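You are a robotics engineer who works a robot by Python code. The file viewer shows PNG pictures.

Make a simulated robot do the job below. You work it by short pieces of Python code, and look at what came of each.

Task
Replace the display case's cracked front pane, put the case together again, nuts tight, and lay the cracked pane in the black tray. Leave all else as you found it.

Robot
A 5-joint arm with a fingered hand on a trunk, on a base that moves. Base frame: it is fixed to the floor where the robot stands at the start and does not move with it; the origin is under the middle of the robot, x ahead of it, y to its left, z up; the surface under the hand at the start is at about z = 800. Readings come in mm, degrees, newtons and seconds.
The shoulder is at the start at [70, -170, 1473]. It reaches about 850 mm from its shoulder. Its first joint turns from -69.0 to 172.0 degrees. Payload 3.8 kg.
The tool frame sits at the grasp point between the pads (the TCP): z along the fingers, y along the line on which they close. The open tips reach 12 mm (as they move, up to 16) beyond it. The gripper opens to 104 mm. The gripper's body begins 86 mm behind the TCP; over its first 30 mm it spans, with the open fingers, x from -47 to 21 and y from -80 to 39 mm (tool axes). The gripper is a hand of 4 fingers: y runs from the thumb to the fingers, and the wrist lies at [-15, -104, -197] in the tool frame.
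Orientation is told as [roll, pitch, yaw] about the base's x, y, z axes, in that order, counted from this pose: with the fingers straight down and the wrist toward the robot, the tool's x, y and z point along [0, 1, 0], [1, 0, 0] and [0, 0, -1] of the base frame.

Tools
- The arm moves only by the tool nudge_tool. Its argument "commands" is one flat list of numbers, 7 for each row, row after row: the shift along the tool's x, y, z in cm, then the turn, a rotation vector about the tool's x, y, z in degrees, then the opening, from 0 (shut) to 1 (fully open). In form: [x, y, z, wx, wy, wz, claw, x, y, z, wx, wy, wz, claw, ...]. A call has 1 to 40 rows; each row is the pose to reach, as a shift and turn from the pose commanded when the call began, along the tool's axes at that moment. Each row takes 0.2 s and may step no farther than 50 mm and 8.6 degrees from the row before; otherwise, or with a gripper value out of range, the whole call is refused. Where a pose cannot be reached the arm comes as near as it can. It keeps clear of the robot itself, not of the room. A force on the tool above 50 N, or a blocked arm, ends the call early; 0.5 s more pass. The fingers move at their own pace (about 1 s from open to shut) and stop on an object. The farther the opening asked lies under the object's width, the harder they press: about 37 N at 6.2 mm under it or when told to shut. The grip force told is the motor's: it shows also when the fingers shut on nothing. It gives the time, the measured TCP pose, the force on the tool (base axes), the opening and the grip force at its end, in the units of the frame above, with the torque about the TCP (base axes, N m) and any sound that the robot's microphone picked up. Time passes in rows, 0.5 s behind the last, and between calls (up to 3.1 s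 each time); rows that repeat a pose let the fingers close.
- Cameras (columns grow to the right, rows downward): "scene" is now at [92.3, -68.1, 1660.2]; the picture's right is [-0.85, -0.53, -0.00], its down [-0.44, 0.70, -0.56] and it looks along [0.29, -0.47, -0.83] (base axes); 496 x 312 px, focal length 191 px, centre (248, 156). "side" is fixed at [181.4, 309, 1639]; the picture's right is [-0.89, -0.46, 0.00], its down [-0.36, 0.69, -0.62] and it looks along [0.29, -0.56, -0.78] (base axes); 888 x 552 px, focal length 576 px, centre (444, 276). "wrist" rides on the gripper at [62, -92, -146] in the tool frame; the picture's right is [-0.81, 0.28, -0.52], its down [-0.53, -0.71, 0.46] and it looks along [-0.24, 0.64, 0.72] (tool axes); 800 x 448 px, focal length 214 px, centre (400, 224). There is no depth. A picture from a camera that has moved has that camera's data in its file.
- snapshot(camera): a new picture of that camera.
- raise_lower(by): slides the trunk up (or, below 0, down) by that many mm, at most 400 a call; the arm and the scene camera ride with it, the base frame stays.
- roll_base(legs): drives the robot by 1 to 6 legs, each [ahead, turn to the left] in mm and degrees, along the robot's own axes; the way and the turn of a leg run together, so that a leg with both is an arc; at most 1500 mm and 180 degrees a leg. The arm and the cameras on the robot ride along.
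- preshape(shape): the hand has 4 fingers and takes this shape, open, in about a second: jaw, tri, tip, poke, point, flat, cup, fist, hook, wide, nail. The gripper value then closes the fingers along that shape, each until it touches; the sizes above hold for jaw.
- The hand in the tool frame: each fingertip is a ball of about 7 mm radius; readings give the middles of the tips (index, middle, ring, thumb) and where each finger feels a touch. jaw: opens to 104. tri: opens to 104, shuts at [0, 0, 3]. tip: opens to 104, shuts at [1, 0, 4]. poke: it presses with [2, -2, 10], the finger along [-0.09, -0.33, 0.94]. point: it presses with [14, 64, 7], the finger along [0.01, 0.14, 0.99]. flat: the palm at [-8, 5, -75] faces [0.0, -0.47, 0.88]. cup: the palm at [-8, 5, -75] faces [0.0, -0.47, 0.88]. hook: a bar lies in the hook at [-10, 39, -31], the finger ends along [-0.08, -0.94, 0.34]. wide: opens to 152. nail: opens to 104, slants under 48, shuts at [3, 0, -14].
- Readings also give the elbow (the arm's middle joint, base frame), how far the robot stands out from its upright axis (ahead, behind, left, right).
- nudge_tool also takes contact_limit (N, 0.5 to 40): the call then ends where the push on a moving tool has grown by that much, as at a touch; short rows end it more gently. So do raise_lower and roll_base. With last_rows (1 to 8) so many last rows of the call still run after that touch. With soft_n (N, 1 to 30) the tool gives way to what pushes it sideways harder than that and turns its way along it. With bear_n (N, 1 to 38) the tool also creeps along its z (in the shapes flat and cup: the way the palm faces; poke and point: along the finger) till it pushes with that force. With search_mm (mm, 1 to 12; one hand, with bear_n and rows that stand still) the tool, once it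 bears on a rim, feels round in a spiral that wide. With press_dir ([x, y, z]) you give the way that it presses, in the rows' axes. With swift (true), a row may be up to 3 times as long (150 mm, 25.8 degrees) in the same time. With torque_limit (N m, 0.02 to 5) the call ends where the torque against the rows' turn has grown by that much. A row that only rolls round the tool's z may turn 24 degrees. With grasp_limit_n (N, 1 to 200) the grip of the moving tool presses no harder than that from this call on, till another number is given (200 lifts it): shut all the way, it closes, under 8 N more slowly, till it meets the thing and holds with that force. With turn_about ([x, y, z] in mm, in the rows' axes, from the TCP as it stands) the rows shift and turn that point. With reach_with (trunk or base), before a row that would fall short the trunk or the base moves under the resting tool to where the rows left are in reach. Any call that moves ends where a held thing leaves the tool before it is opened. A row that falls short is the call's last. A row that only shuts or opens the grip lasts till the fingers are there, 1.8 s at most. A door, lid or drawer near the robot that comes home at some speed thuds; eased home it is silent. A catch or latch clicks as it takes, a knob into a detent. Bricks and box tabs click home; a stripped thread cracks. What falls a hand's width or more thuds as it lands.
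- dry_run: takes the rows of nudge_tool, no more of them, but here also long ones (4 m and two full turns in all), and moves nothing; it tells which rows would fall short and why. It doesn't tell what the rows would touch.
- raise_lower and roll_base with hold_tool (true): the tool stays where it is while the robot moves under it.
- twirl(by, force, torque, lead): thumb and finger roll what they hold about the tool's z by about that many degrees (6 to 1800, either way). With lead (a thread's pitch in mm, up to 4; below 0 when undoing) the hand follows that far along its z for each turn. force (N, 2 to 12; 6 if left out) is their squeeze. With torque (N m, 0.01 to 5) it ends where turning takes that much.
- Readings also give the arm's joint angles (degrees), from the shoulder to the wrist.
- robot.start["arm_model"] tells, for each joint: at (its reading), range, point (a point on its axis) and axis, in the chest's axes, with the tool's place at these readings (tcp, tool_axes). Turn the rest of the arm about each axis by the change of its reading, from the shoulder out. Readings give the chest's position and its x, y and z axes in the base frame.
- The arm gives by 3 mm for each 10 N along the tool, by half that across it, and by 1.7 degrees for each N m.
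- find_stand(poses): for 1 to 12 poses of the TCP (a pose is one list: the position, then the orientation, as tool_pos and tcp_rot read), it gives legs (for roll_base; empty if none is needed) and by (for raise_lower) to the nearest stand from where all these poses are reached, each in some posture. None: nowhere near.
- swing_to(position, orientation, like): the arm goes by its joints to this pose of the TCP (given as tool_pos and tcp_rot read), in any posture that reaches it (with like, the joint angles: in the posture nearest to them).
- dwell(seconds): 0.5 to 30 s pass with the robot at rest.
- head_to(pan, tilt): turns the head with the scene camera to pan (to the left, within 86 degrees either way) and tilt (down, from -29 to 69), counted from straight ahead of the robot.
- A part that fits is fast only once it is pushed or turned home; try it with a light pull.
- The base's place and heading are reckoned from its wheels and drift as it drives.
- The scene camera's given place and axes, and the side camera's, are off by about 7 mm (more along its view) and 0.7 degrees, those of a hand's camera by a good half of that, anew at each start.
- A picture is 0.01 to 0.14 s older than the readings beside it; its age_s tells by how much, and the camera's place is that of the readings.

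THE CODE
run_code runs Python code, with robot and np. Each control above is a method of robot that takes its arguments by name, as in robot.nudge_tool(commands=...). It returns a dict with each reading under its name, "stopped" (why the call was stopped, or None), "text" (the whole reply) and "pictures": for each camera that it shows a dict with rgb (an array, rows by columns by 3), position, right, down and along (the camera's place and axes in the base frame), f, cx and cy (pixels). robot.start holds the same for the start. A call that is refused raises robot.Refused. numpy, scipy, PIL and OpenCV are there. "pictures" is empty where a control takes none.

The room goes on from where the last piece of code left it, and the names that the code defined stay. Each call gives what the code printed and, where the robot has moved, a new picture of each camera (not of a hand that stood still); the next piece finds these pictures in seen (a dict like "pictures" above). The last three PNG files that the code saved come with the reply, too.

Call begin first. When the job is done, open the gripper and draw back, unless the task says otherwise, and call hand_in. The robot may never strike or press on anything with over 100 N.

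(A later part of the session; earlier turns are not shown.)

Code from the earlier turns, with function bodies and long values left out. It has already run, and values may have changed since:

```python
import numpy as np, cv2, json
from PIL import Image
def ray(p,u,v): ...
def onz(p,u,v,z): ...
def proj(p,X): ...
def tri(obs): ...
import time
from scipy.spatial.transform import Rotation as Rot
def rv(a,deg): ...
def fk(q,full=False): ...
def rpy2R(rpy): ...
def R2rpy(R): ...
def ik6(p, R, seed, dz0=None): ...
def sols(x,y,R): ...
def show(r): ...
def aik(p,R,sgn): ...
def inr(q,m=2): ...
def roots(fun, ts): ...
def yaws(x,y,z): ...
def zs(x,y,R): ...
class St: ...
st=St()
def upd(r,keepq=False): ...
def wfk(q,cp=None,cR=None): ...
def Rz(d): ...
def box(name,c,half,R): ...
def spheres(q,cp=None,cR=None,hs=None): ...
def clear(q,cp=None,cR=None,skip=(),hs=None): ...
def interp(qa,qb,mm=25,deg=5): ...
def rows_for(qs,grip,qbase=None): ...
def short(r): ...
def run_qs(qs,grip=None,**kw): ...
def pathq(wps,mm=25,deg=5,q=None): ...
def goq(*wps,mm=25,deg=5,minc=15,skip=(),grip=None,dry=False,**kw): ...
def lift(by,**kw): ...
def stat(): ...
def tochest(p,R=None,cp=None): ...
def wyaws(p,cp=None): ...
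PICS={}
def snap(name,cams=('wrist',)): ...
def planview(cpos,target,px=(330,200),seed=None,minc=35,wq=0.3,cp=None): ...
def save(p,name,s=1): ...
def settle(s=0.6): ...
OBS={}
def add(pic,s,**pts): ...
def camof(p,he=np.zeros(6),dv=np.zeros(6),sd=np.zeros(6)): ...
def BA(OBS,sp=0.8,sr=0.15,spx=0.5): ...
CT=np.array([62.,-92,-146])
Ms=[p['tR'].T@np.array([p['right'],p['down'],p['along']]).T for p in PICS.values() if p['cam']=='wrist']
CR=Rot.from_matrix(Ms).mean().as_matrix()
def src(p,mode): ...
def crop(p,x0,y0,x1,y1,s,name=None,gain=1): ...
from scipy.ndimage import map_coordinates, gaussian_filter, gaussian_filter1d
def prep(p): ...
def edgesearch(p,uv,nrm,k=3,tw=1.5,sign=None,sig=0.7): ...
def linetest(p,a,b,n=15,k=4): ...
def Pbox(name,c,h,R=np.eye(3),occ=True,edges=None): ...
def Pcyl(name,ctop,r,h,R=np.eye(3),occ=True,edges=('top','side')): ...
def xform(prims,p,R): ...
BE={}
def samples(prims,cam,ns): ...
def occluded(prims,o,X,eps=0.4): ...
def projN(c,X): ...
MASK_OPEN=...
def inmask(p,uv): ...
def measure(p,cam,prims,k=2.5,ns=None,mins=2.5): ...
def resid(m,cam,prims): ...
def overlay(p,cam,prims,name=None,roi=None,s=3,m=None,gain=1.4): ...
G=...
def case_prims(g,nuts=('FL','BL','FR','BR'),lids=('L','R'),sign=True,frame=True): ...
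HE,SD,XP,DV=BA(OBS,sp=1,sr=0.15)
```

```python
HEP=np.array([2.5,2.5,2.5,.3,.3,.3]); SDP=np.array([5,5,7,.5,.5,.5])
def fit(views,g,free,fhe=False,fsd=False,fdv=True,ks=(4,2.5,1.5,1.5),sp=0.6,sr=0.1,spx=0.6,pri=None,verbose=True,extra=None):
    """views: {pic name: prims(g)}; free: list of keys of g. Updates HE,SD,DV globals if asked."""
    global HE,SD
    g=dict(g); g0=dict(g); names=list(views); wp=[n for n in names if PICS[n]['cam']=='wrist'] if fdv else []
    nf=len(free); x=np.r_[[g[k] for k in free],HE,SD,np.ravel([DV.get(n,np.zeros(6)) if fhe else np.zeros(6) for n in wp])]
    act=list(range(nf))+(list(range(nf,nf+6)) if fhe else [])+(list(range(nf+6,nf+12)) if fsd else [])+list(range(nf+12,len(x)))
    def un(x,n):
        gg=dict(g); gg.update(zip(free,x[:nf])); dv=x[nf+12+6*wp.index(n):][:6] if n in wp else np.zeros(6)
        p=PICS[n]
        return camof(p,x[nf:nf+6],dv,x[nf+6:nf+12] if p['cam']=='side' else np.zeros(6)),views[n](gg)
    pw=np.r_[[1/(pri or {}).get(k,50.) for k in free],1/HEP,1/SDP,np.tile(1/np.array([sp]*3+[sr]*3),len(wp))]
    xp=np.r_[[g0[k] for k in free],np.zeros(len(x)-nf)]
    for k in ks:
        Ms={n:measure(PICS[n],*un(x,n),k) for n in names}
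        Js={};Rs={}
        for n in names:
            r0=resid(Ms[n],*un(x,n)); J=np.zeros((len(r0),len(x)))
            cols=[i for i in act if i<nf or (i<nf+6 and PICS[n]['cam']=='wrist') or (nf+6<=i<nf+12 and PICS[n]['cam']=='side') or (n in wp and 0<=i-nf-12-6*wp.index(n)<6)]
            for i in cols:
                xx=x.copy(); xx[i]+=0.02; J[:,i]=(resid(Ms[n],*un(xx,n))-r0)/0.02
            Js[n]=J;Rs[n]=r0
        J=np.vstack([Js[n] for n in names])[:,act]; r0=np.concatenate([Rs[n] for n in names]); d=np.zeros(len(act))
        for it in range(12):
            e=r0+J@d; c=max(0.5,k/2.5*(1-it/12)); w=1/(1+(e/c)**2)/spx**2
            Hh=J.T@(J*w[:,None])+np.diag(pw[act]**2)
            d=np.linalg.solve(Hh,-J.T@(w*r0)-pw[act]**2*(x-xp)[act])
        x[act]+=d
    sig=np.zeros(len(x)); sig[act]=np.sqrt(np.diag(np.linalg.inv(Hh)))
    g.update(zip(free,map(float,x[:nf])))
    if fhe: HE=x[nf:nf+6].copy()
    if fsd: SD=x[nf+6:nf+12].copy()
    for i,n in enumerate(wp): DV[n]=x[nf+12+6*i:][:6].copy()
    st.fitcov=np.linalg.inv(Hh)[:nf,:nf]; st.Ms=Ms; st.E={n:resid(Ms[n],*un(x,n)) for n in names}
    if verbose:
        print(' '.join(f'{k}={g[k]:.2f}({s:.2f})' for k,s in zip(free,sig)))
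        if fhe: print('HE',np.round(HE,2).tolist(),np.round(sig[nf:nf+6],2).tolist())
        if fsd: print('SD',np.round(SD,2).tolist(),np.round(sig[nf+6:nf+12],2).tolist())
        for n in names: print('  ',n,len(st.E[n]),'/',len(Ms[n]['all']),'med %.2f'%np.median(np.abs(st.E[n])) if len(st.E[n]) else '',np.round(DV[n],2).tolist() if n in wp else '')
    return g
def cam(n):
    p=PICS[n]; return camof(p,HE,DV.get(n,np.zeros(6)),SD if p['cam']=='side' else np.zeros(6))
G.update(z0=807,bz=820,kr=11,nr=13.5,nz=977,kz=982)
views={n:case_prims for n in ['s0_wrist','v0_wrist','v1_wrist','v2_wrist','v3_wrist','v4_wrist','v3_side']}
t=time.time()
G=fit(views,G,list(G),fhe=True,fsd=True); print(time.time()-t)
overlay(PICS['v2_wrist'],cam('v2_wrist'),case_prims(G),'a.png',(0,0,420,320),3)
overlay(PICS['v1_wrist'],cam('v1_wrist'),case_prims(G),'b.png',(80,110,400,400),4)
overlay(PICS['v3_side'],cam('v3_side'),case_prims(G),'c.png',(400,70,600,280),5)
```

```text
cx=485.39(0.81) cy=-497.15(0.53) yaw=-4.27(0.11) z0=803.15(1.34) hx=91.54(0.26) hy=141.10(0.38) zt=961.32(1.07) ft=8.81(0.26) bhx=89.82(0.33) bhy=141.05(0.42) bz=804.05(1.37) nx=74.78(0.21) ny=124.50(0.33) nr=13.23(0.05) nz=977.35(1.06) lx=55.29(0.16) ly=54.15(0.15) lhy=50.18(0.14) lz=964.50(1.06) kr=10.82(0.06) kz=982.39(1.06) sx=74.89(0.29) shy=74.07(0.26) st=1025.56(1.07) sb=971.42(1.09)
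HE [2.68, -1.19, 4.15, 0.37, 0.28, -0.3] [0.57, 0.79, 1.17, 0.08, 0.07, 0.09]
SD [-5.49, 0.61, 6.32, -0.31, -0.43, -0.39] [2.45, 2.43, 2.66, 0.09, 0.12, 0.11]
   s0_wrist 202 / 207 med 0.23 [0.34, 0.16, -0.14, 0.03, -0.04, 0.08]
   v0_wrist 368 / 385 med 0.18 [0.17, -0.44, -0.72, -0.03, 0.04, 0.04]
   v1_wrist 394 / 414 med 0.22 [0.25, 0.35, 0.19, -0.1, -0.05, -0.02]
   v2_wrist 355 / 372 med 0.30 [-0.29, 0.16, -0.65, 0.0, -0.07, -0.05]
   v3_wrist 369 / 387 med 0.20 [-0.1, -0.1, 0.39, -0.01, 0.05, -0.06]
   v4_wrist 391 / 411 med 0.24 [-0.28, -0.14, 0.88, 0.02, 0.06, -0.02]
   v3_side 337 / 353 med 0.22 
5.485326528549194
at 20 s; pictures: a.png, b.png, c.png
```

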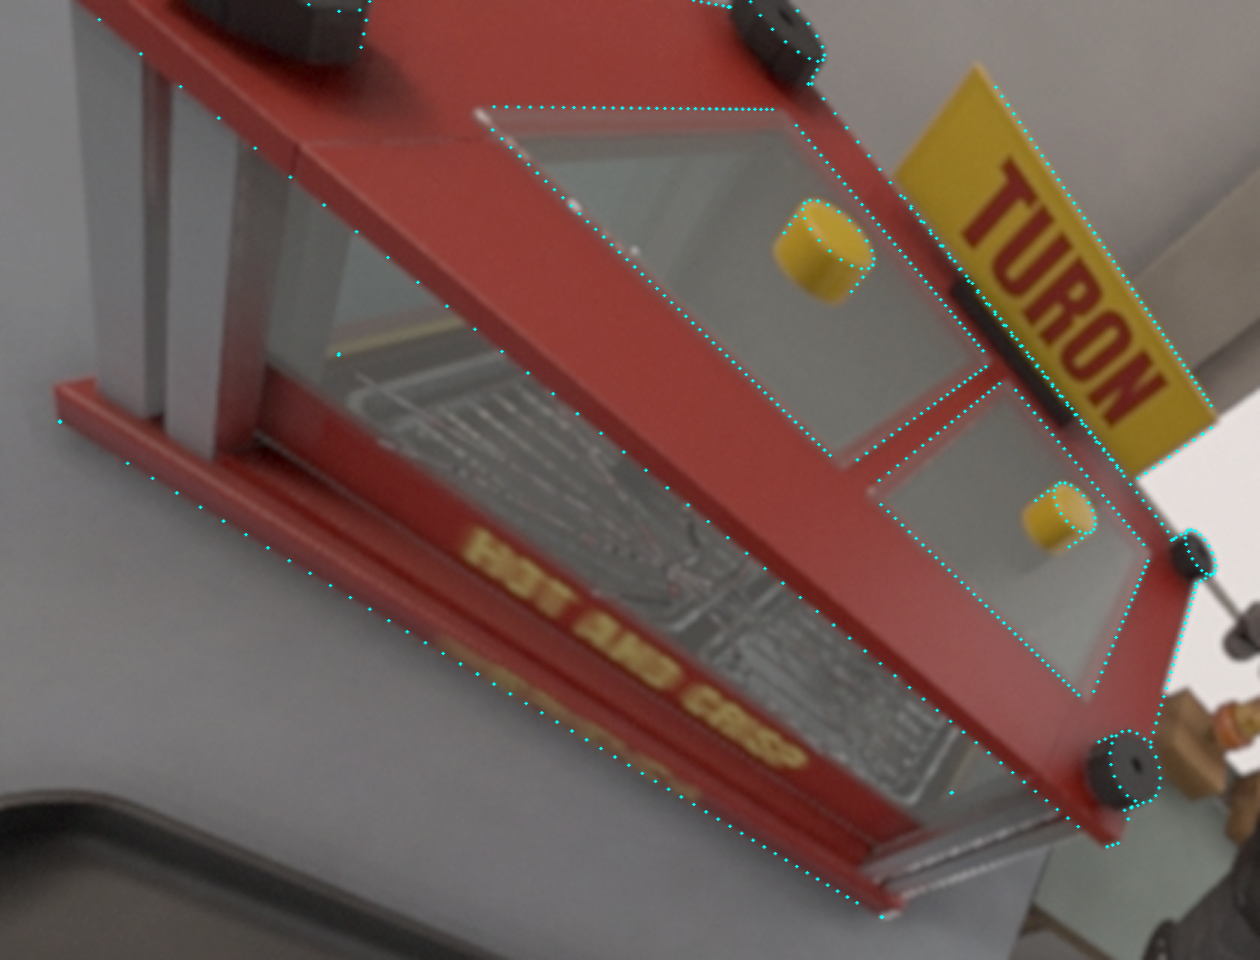

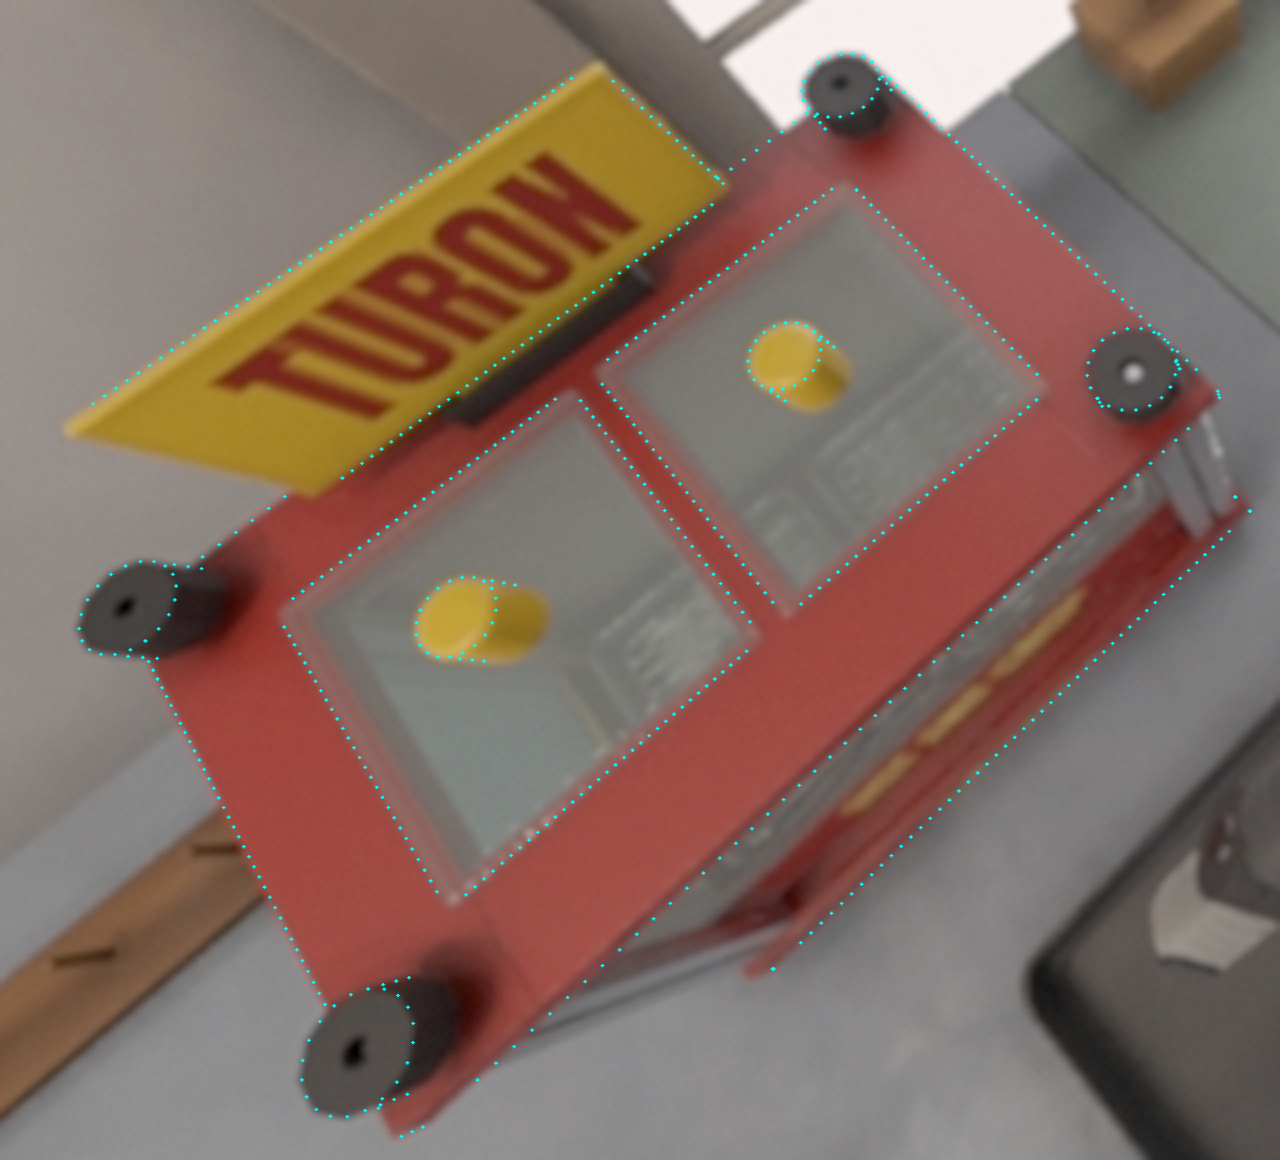

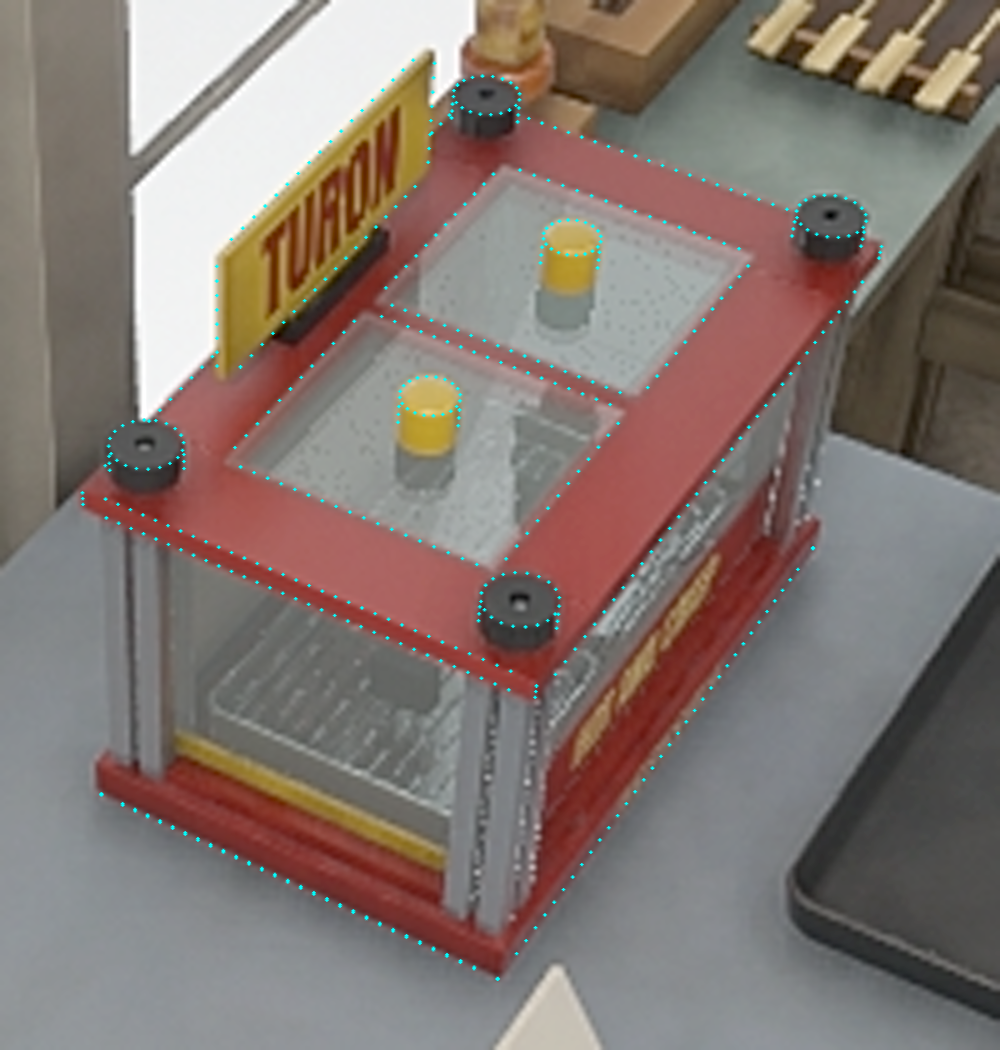

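```python
def est(p):
    a=src(p,'meas');b=src(p,'cam'); p['tpe']=(a[0]+b[0])/2; p['tRe']=Rot.from_matrix([a[1],b[1]]).mean().as_matrix()
def snap(name,cams=('wrist',)):
    for c in cams:
        p=robot.snapshot(camera=c)['pictures'][c]; p=dict(p); p['tp']=st.p.copy(); p['tR']=st.R.copy(); p['q']=st.q.copy(); p['cp']=st.cp.copy(); p['cR']=st.cR.copy(); p['cam']=c; p['w']=st.r['width']; p['tips']=st.r['fingertips']
        if c=='wrist': est(p)
        PICS[name+'_'+c]=p; DV.pop(name+'_'+c,None)
    return PICS[name+'_'+cams[0]]
print(st.r['trunk travel left (down, up)'],st.r['robot x, y, heading'])
V5=planview([470,-230,1130],[485,-480,930],px=(280,200),seed=[20,30,100,-90,60])
V6=planview([480,-100,1150],[500,150,870],px=(200,150),seed=[10,0,110,-70,-20])
V7=planview([420,60,1230],[520,150,850],px=(260,230),seed=[30,-15,110,-80,-20])
goq(V5,V6,V7,dry=True)
```

```text
[-939.0, 1.0] [0.7, 1.0, -0.0]
q [  -1.8   33.3  107.8 -107.3   76.1] cam [ 439.  -317.4 1178.8] px [317.2 180.1] tcp [ 372.3 -412.8 1037.1] [ -9.    4.7 -78.8] (34.5, 'case', 'hand0')
q [ 17.5  -2.6  85.5 -97.3   8.8] cam [ 477.9  -70.3 1161.3] px [168.3 136.5] tcp [ 472.1 -122.   985.5] [ 3.9 31.7 -6. ] (42.3, 'sheet', 'fore')
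q [ 17.9 -20.   94.5 -80.3 -35.9] cam [ 436.2   18.  1219. ] px [267.9 241.5] tcp [ 551.8   17.8 1076.6] [-2.3 -0.6 35.8] (81.4, 'sheet', 'fore')
rows 37 clear (-21.0, 'case', 'hand0')
at 20 s; pictures: none, as the robot has not moved
```

```python
rng=np.random.default_rng(0)
def segclear(a,b,**k):
    n=max(2,int(np.abs(b-a).max()/2.5)); return min(clear(a+(b-a)*t,**k)[0] for t in np.linspace(0,1,n+1))
def plan(qb,qa=None,want=30,**k):
    qa=st.q if qa is None else qa; qb=np.array(qb,float)
    need=min(want,clear(qa,**k)[0]-1,clear(qb,**k)[0]-1)
    if segclear(qa,qb,**k)>=need: return [qb]
    cand=[]
    for i in range(1500):
        t=rng.uniform(.2,.8); v=qa+(qb-qa)*t+rng.normal(0,1,5)*rng.uniform(3,25)
        if inr(v,4): cand.append((np.linalg.norm(v-qa)+np.linalg.norm(qb-v)+0.1*(np.linalg.norm(fk(v)[0]-fk(qa)[0])+np.linalg.norm(fk(v)[0]-fk(qb)[0])),v))
    cand.sort(key=lambda c:c[0])
    for _,v in cand:
        if clear(v,**k)[0]>=max(need,want) and segclear(qa,v,**k)>=need and segclear(v,qb,**k)>=need: return [v,qb]
    raise Exception('no path')
def go(qb,want=30,minc=10,**kw): return goq(*plan(qb,want=want),minc=minc,**kw)
go(V5); settle(); stat(); snap('v5',('wrist','side'))
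go(V6); settle(); stat(); snap('v6',('wrist','side'))
go(V7); settle(); stat(); snap('v7',('wrist','side'))
crop(PICS['v5_wrist'],0,0,600,448,2,'a.png',1.4); crop(PICS['v6_wrist'],0,0,600,448,2,'b.png',1.4); crop(PICS['v7_wrist'],0,0,600,448,2,'c.png',1.4)
```

```text
t 23.1 pos [ 372.  -412.9 1038.5] rot [-8.8, 4.8, -78.9] F [0.4, -0.1, 0.4] M [0.0, 0.0, -0.02] w 103.8 gf 0.0 | cmd [ 372.3 -412.9 1037.1] [ -9.    4.7 -78.8] dq [ 0.  -0.1  0.3 -0.4  0.1] chest [  -0.2   -0.2 1486.6] ['mean force: [-0.06, -0.19, -0.22]']
t 28.1 pos [ 470.8 -121.6  984. ] rot [3.9, 31.9, -5.9] F [-0.3, 0.2, -0.9] M [-0.02, -0.04, -0.01] w 103.9 gf 0.2 | cmd [ 472.3 -122.4  985.6] [ 3.9 31.7 -6. ] dq [-0.  -0.  -0.6  0.3 -0.1] chest [   0.1   -0.5 1486.7] ['mean force: [-0.32, -0.13, -0.24]']
!! None ["out of reach, approached as far as the arm can: row 6 (row 6: the arm would meet the robot's body; short by 16.0 mm and 5.0 degrees)"]
t 30.1 pos [ 505.6  -60.7 1015. ] rot [6.9, 19.1, 14.4] F [0.0, 0.2, 0.2] M [0.04, -0.02, 0.02] w 103.9 gf 0.1 | cmd [ 506.   -60.8 1013.8] [ 6.7 19.  14.4] dq [0.  0.  0.1 0.  0.1] chest [   0.2   -0.6 1486.7] ['mean force: [0.3, -0.25, 0.32]']
at 30 s; pictures: scene, wrist, side, a.png, b.png, c.png
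```

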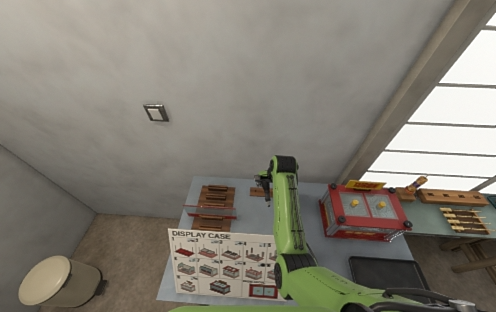

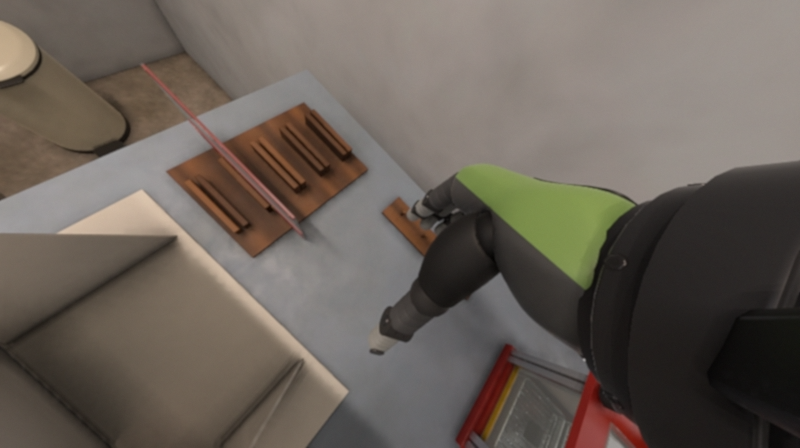

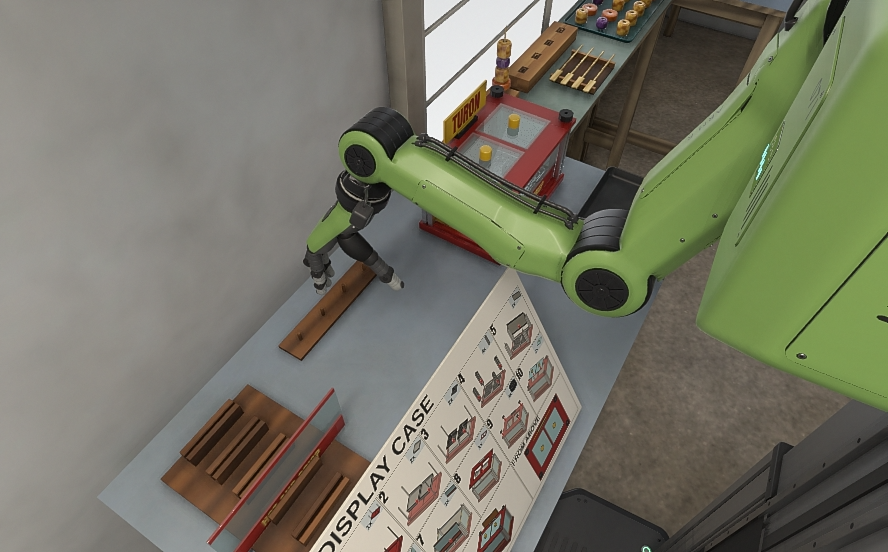

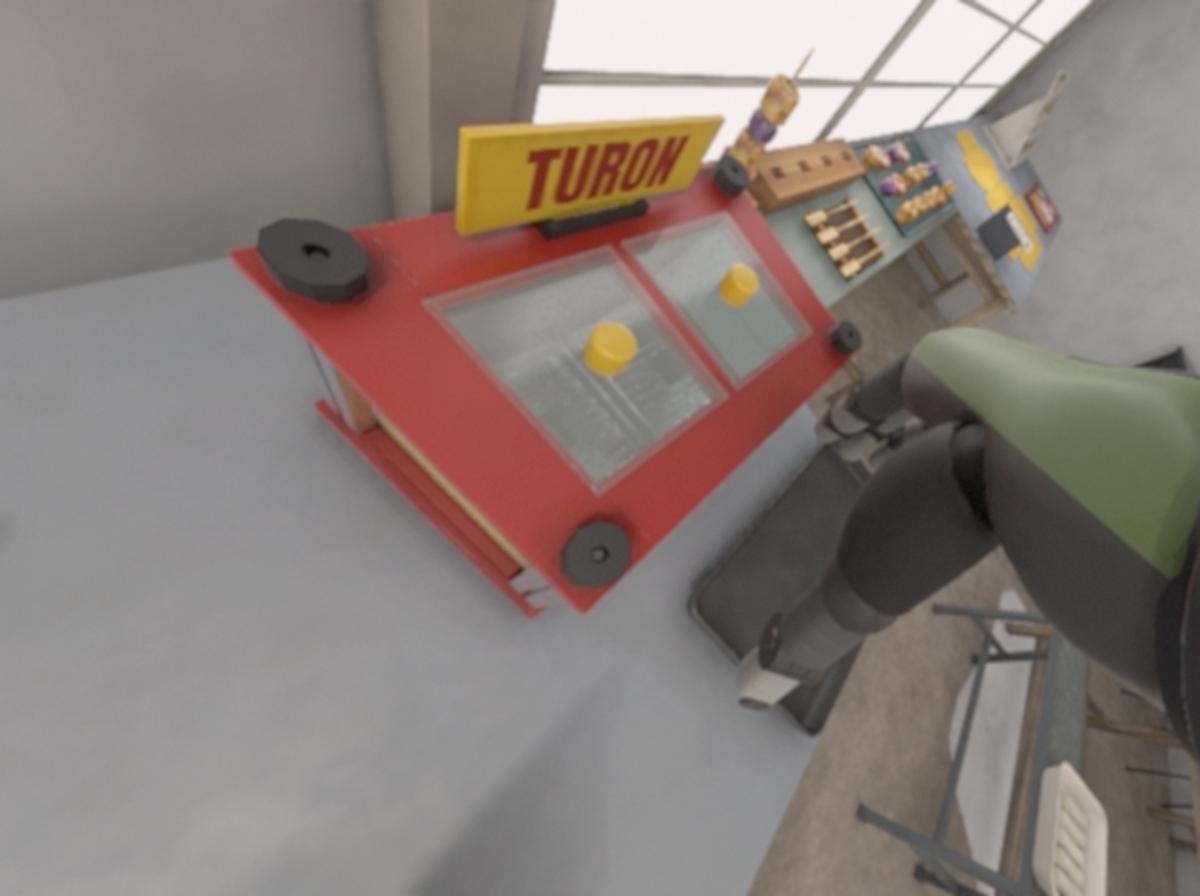

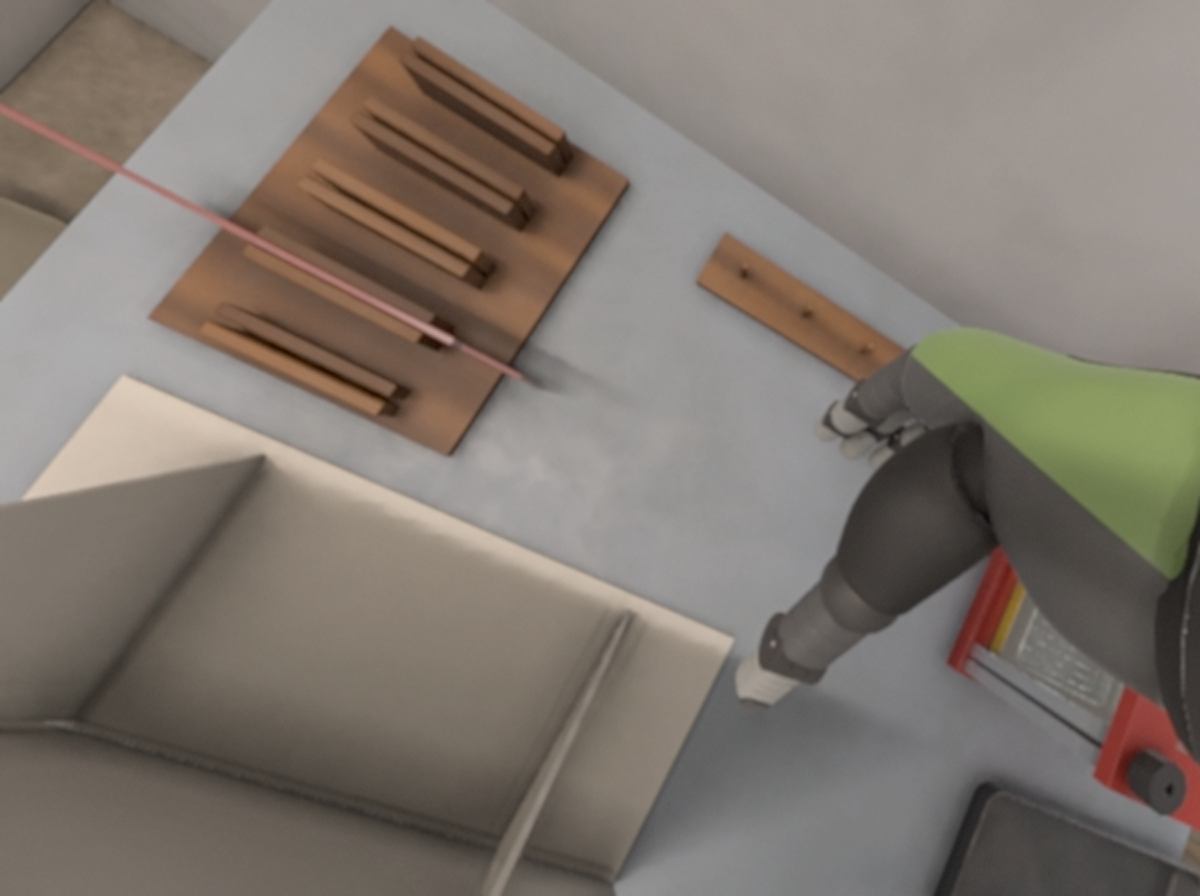

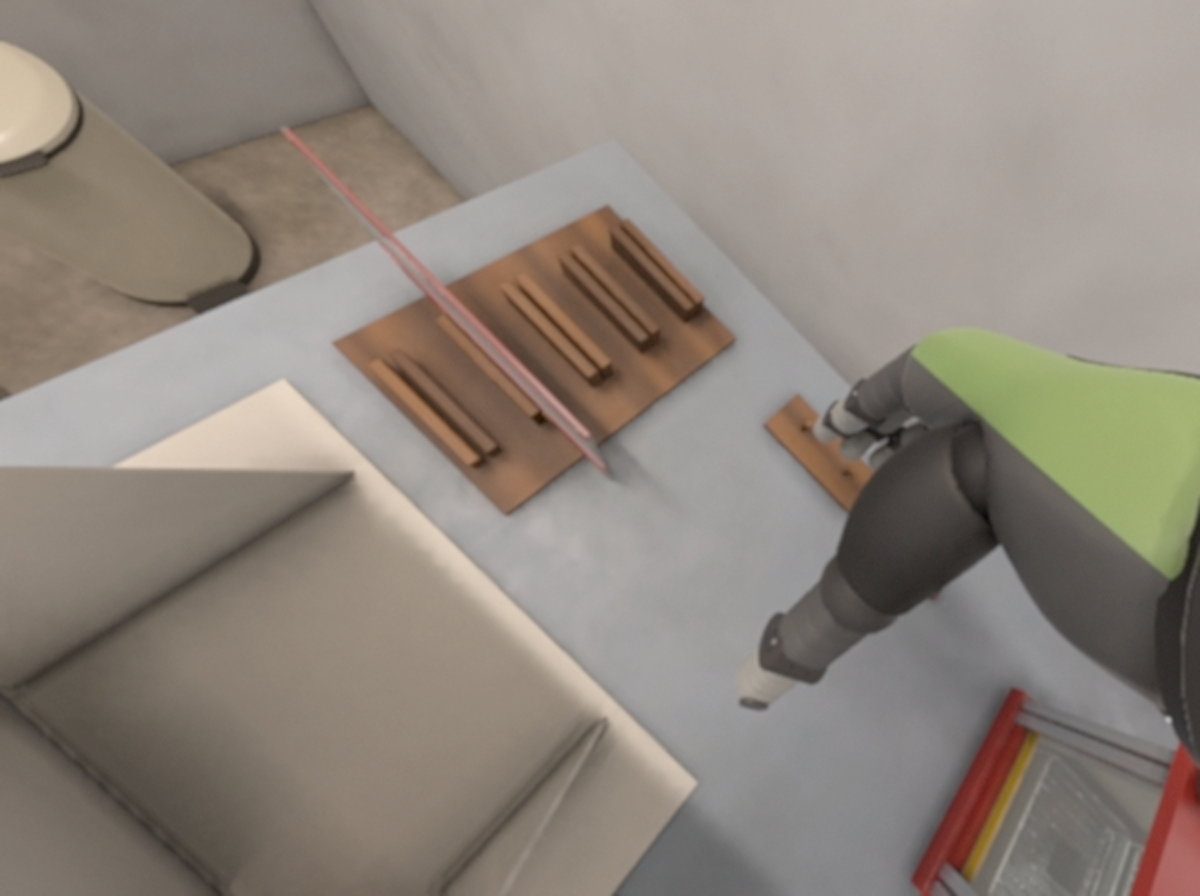

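```python
def case_prims(g,nuts=('FL','BL','FR','BR'),lids=('L','R'),sign=True,frame=True,world=True):
    zc=(g['bz']+g['zt']-g['ft'])/2; hc=(g['zt']-g['ft']-g['bz'])/2
    o=[Pbox('base',[0,0,(g['bz']+g['z0'])/2],[g['bhx'],g['bhy'],(g['bz']-g['z0'])/2],edges=('FD','LD','RD','BD','FL','FR','BL','BR')),
       Pbox('core',[0,0,zc],[g['hx']-30,g['hy']-30,hc],edges=())]
    for a in(-1,1):
        for b in(-1,1): o.append(Pbox('post',[a*g['nx'],b*g['ny'],zc],[13,13,hc],edges=()))
    if frame: o.append(Pbox('frame',[0,0,g['zt']-g['ft']/2],[g['hx'],g['hy'],g['ft']/2],edges=('FD','LD','RD','BT','LT','RT','FL','FR','BL')))
    for n in nuts: o.append(Pcyl('n'+n,[g['nx']*(1 if n[0]=='B' else -1),g['ny']*(1 if n[1]=='L' else -1),g['nz']],g['nr'],g['nz']-g['zt']))
    for n in lids:
        s_=1 if n=='L' else -1
        o.append(Pbox('lid'+n,[0,s_*g['ly'],g['lz']-.01],[g['lx'],g['lhy'],.01],occ=False,edges=('BT','LT','RT','FT')))
        o.append(Pcyl('k'+n,[0,s_*g['ly'],g['kz']],g['kr'],g['kz']-g['lz']))
    if sign: o.append(Pbox('sign',[g['sx'],0,(g['st']+g['sb'])/2],[2,g['shy'],(g['st']-g['sb'])/2],edges=('BT','FD','BL','FR')))
    return xform(o,np.array([g['cx'],g['cy'],0]),Rz(g['yaw'])) if world else o
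G.update(bz=816,nx=75,ny=125)
views={n:case_prims for n in ['s0_wrist','v0_wrist','v1_wrist','v2_wrist','v3_wrist','v4_wrist','v5_wrist','v6_wrist','v7_wrist','v3_side']}
G=fit(views,G,[k for k in G if k not in('bz','nx','ny')],fhe=True,fsd=True)
a=cam('v6_wrist');b=cam('v7_wrist');s=cam('v3_side')
def T(name,*o):
    X,e=tri(o); print(name,X,np.array(e).tolist()); return X
h=lambda u,v:(u/2,v/2)
def sd3(u,v): return (140+u/3,240+v/3)
T('rack FR',(a,*h(451,455)),(b,*h(507,513)))
T('rack FL',(a,*h(150,316)),(b,*h(334,343)))
T('rack BL',(a,*h(391,27)),(b,*h(608,205)),(s,*sd3(63,718)))
T('rack BR',(a,*h(629,182)),(b,*h(735,339)),(s,*sd3(324,433)))
T('pane TR',(a,*h(452,341)),(b,*h(588,436)),(s,*sd3(580,446)))
T('pane BR',(a,*h(524,379)),(b,*h(606,471)),(s,*sd3(614,557)))
T('pane TL',(b,*h(284,129)),(s,*sd3(205,909)))
T('sheetbase BR',(a,*h(734,639)),(b,*h(697,784)))
T('sheetbase BL',(a,*h(125,375)),(b,*h(284,379)))
T('peg FL',(a,*h(697,282)),(b,*h(766,425)),(s,*sd3(485,358)))
T('peg BL',(a,*h(727,233)),(b,*h(798,395)),(s,*sd3(417,319)))
T('table BL',(b,*h(613,140)),(s,98,497))
crop(PICS['v6_wrist'],60,0,330,240,5,'a.png',1.5)
crop(PICS['v5_wrist'],200,40,380,140,7,'b.png',1.8)
```

```text
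cx=485.71(0.46) cy=-496.99(0.42) yaw=-4.18(0.08) z0=804.30(0.92) hx=91.81(0.08) hy=141.59(0.07) zt=961.34(0.81) ft=9.00(0.18) bhx=90.75(0.17) bhy=141.14(0.16) nr=13.31(0.03) nz=977.39(0.80) lx=55.47(0.05) ly=54.40(0.04) lhy=50.42(0.04) lz=964.43(0.80) kr=10.81(0.04) kz=982.44(0.80) sx=75.34(0.16) shy=74.42(0.13) st=1025.41(0.81) sb=971.27(0.83)
HE [2.76, -1.38, 3.21, 0.38, 0.26, -0.41] [0.45, 0.47, 0.79, 0.06, 0.05, 0.07]
SD [-5.17, 3.13, 4.17, -0.16, -0.35, -0.48] [2.03, 1.04, 1.78, 0.08, 0.11, 0.09]
   s0_wrist 207 / 209 med 0.25 [0.03, 0.36, -0.33, 0.04, -0.06, 0.07]
   v0_wrist 368 / 385 med 0.20 [0.24, -0.54, -0.63, 0.0, 0.07, 0.03]
   v1_wrist 391 / 412 med 0.20 [0.3, 0.25, 0.15, -0.04, -0.02, -0.03]
   v2_wrist 357 / 371 med 0.34 [-0.42, -0.14, -0.81, 0.01, -0.14, -0.06]
   v3_wrist 370 / 387 med 0.20 [0.22, -0.22, 0.48, 0.02, 0.01, -0.05]
   v4_wrist 369 / 390 med 0.31 [-0.27, 0.22, 0.79, -0.04, 0.06, -0.03]
   v5_wrist 389 / 415 med 0.28 [-0.26, -0.1, 0.01, 0.11, 0.07, 0.06]
   v6_wrist 34 / 39 med 0.23 [0.13, 0.23, -0.36, 0.05, -0.01, 0.01]
   v7_wrist 41 / 42 med 0.15 [0.11, -0.11, 0.66, -0.02, -0.04, -0.0]
   v3_side 322 / 339 med 0.19 
rack FR [415.7  89.  798.5] [[-0.0, -0.2], [-0.1, 0.1]]
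rack FL [428.5 261.9 812. ] [[0.0, 0.6], [0.3, -0.4]]
rack BL [672.4 247.8 809.6] [[0.0, 0.4], [-0.1, 0.0], [-0.4, -0.3]]
rack BR [659.8  69.6 809.6] [[-0.2, -0.1], [0.3, -0.0], [0.2, 0.2]]
pane TR [484.5  54.6 928.2] [[0.7, 1.0], [-0.5, -0.2], [-0.6, -0.2]]
pane BR [484.   59.4 819. ] [[2.2, 2.4], [-2.1, -0.1], [-2.6, -0.7]]
pane TL [498.5 286.3 930.4] [[-0.4, 0.8], [-0.8, -0.3]]
sheetbase BR [ 363.5 -156.4  805.5] [[0.1, 0.4], [0.0, -0.5]]
sheetbase BL [389.1 264.3 802.5] [[0.0, 0.3], [0.2, -0.2]]
peg FL [614.3  -9.5 806.9] [[0.4, 0.4], [-0.5, -0.0], [-0.5, -0.4]]
peg BL [664.  -12.5 805.6] [[-0.2, 0.8], [0.1, -0.2], [-0.4, -0.3]]
table BL [736.8 308.  803.2] [[-0.1, 0.1], [-0.2, -0.1]]
at 30 s; pictures: a.png, b.png
```

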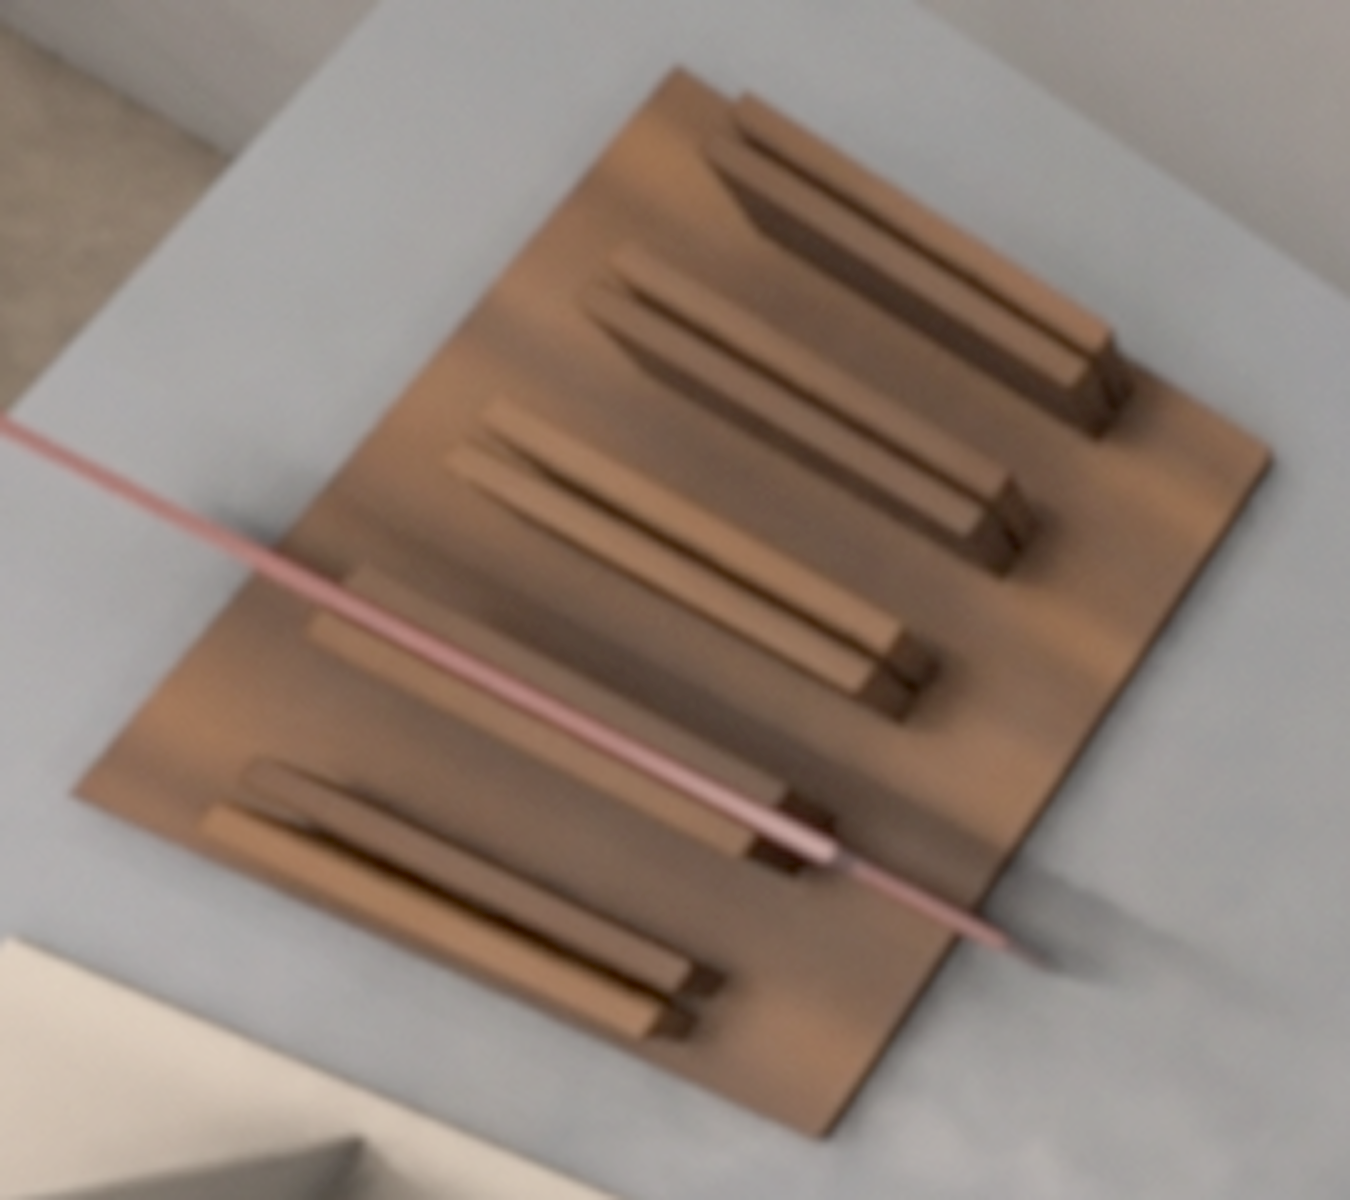

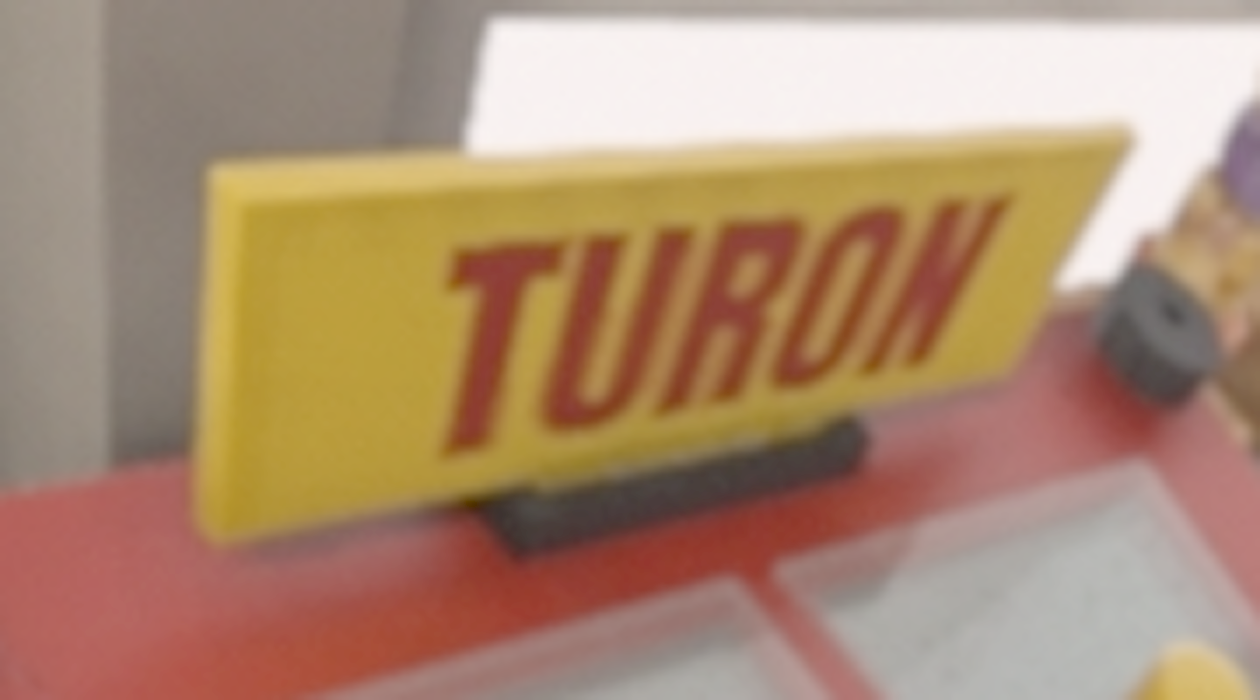

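```python
HS=[((6,59,3),8),((-11,59,4),8),((-28,60,0),8),((0,-60,2),8),((-11,55,-40),28),((0,-60,-45),14),((-12,-10,-85),42),((-15,-50,-125),42),((-15,-71,-153),38),((-15,-104,-197),42),((62,-92,-146),25)]
ims=[]
for pan,tilt in [(60,60),(-80,62),(86,40)]:
    r=robot.head_to(pan=pan,tilt=tilt); upd(r,True); p=snap(f'h{pan}',('scene',)); ims.append(p)
for p,n in zip(ims,'abc'): crop(p,0,0,496,312,3,n+'.png',1.5)
```

```text
at 37 s; pictures: scene, wrist, side, a.png, b.png, c.png
```

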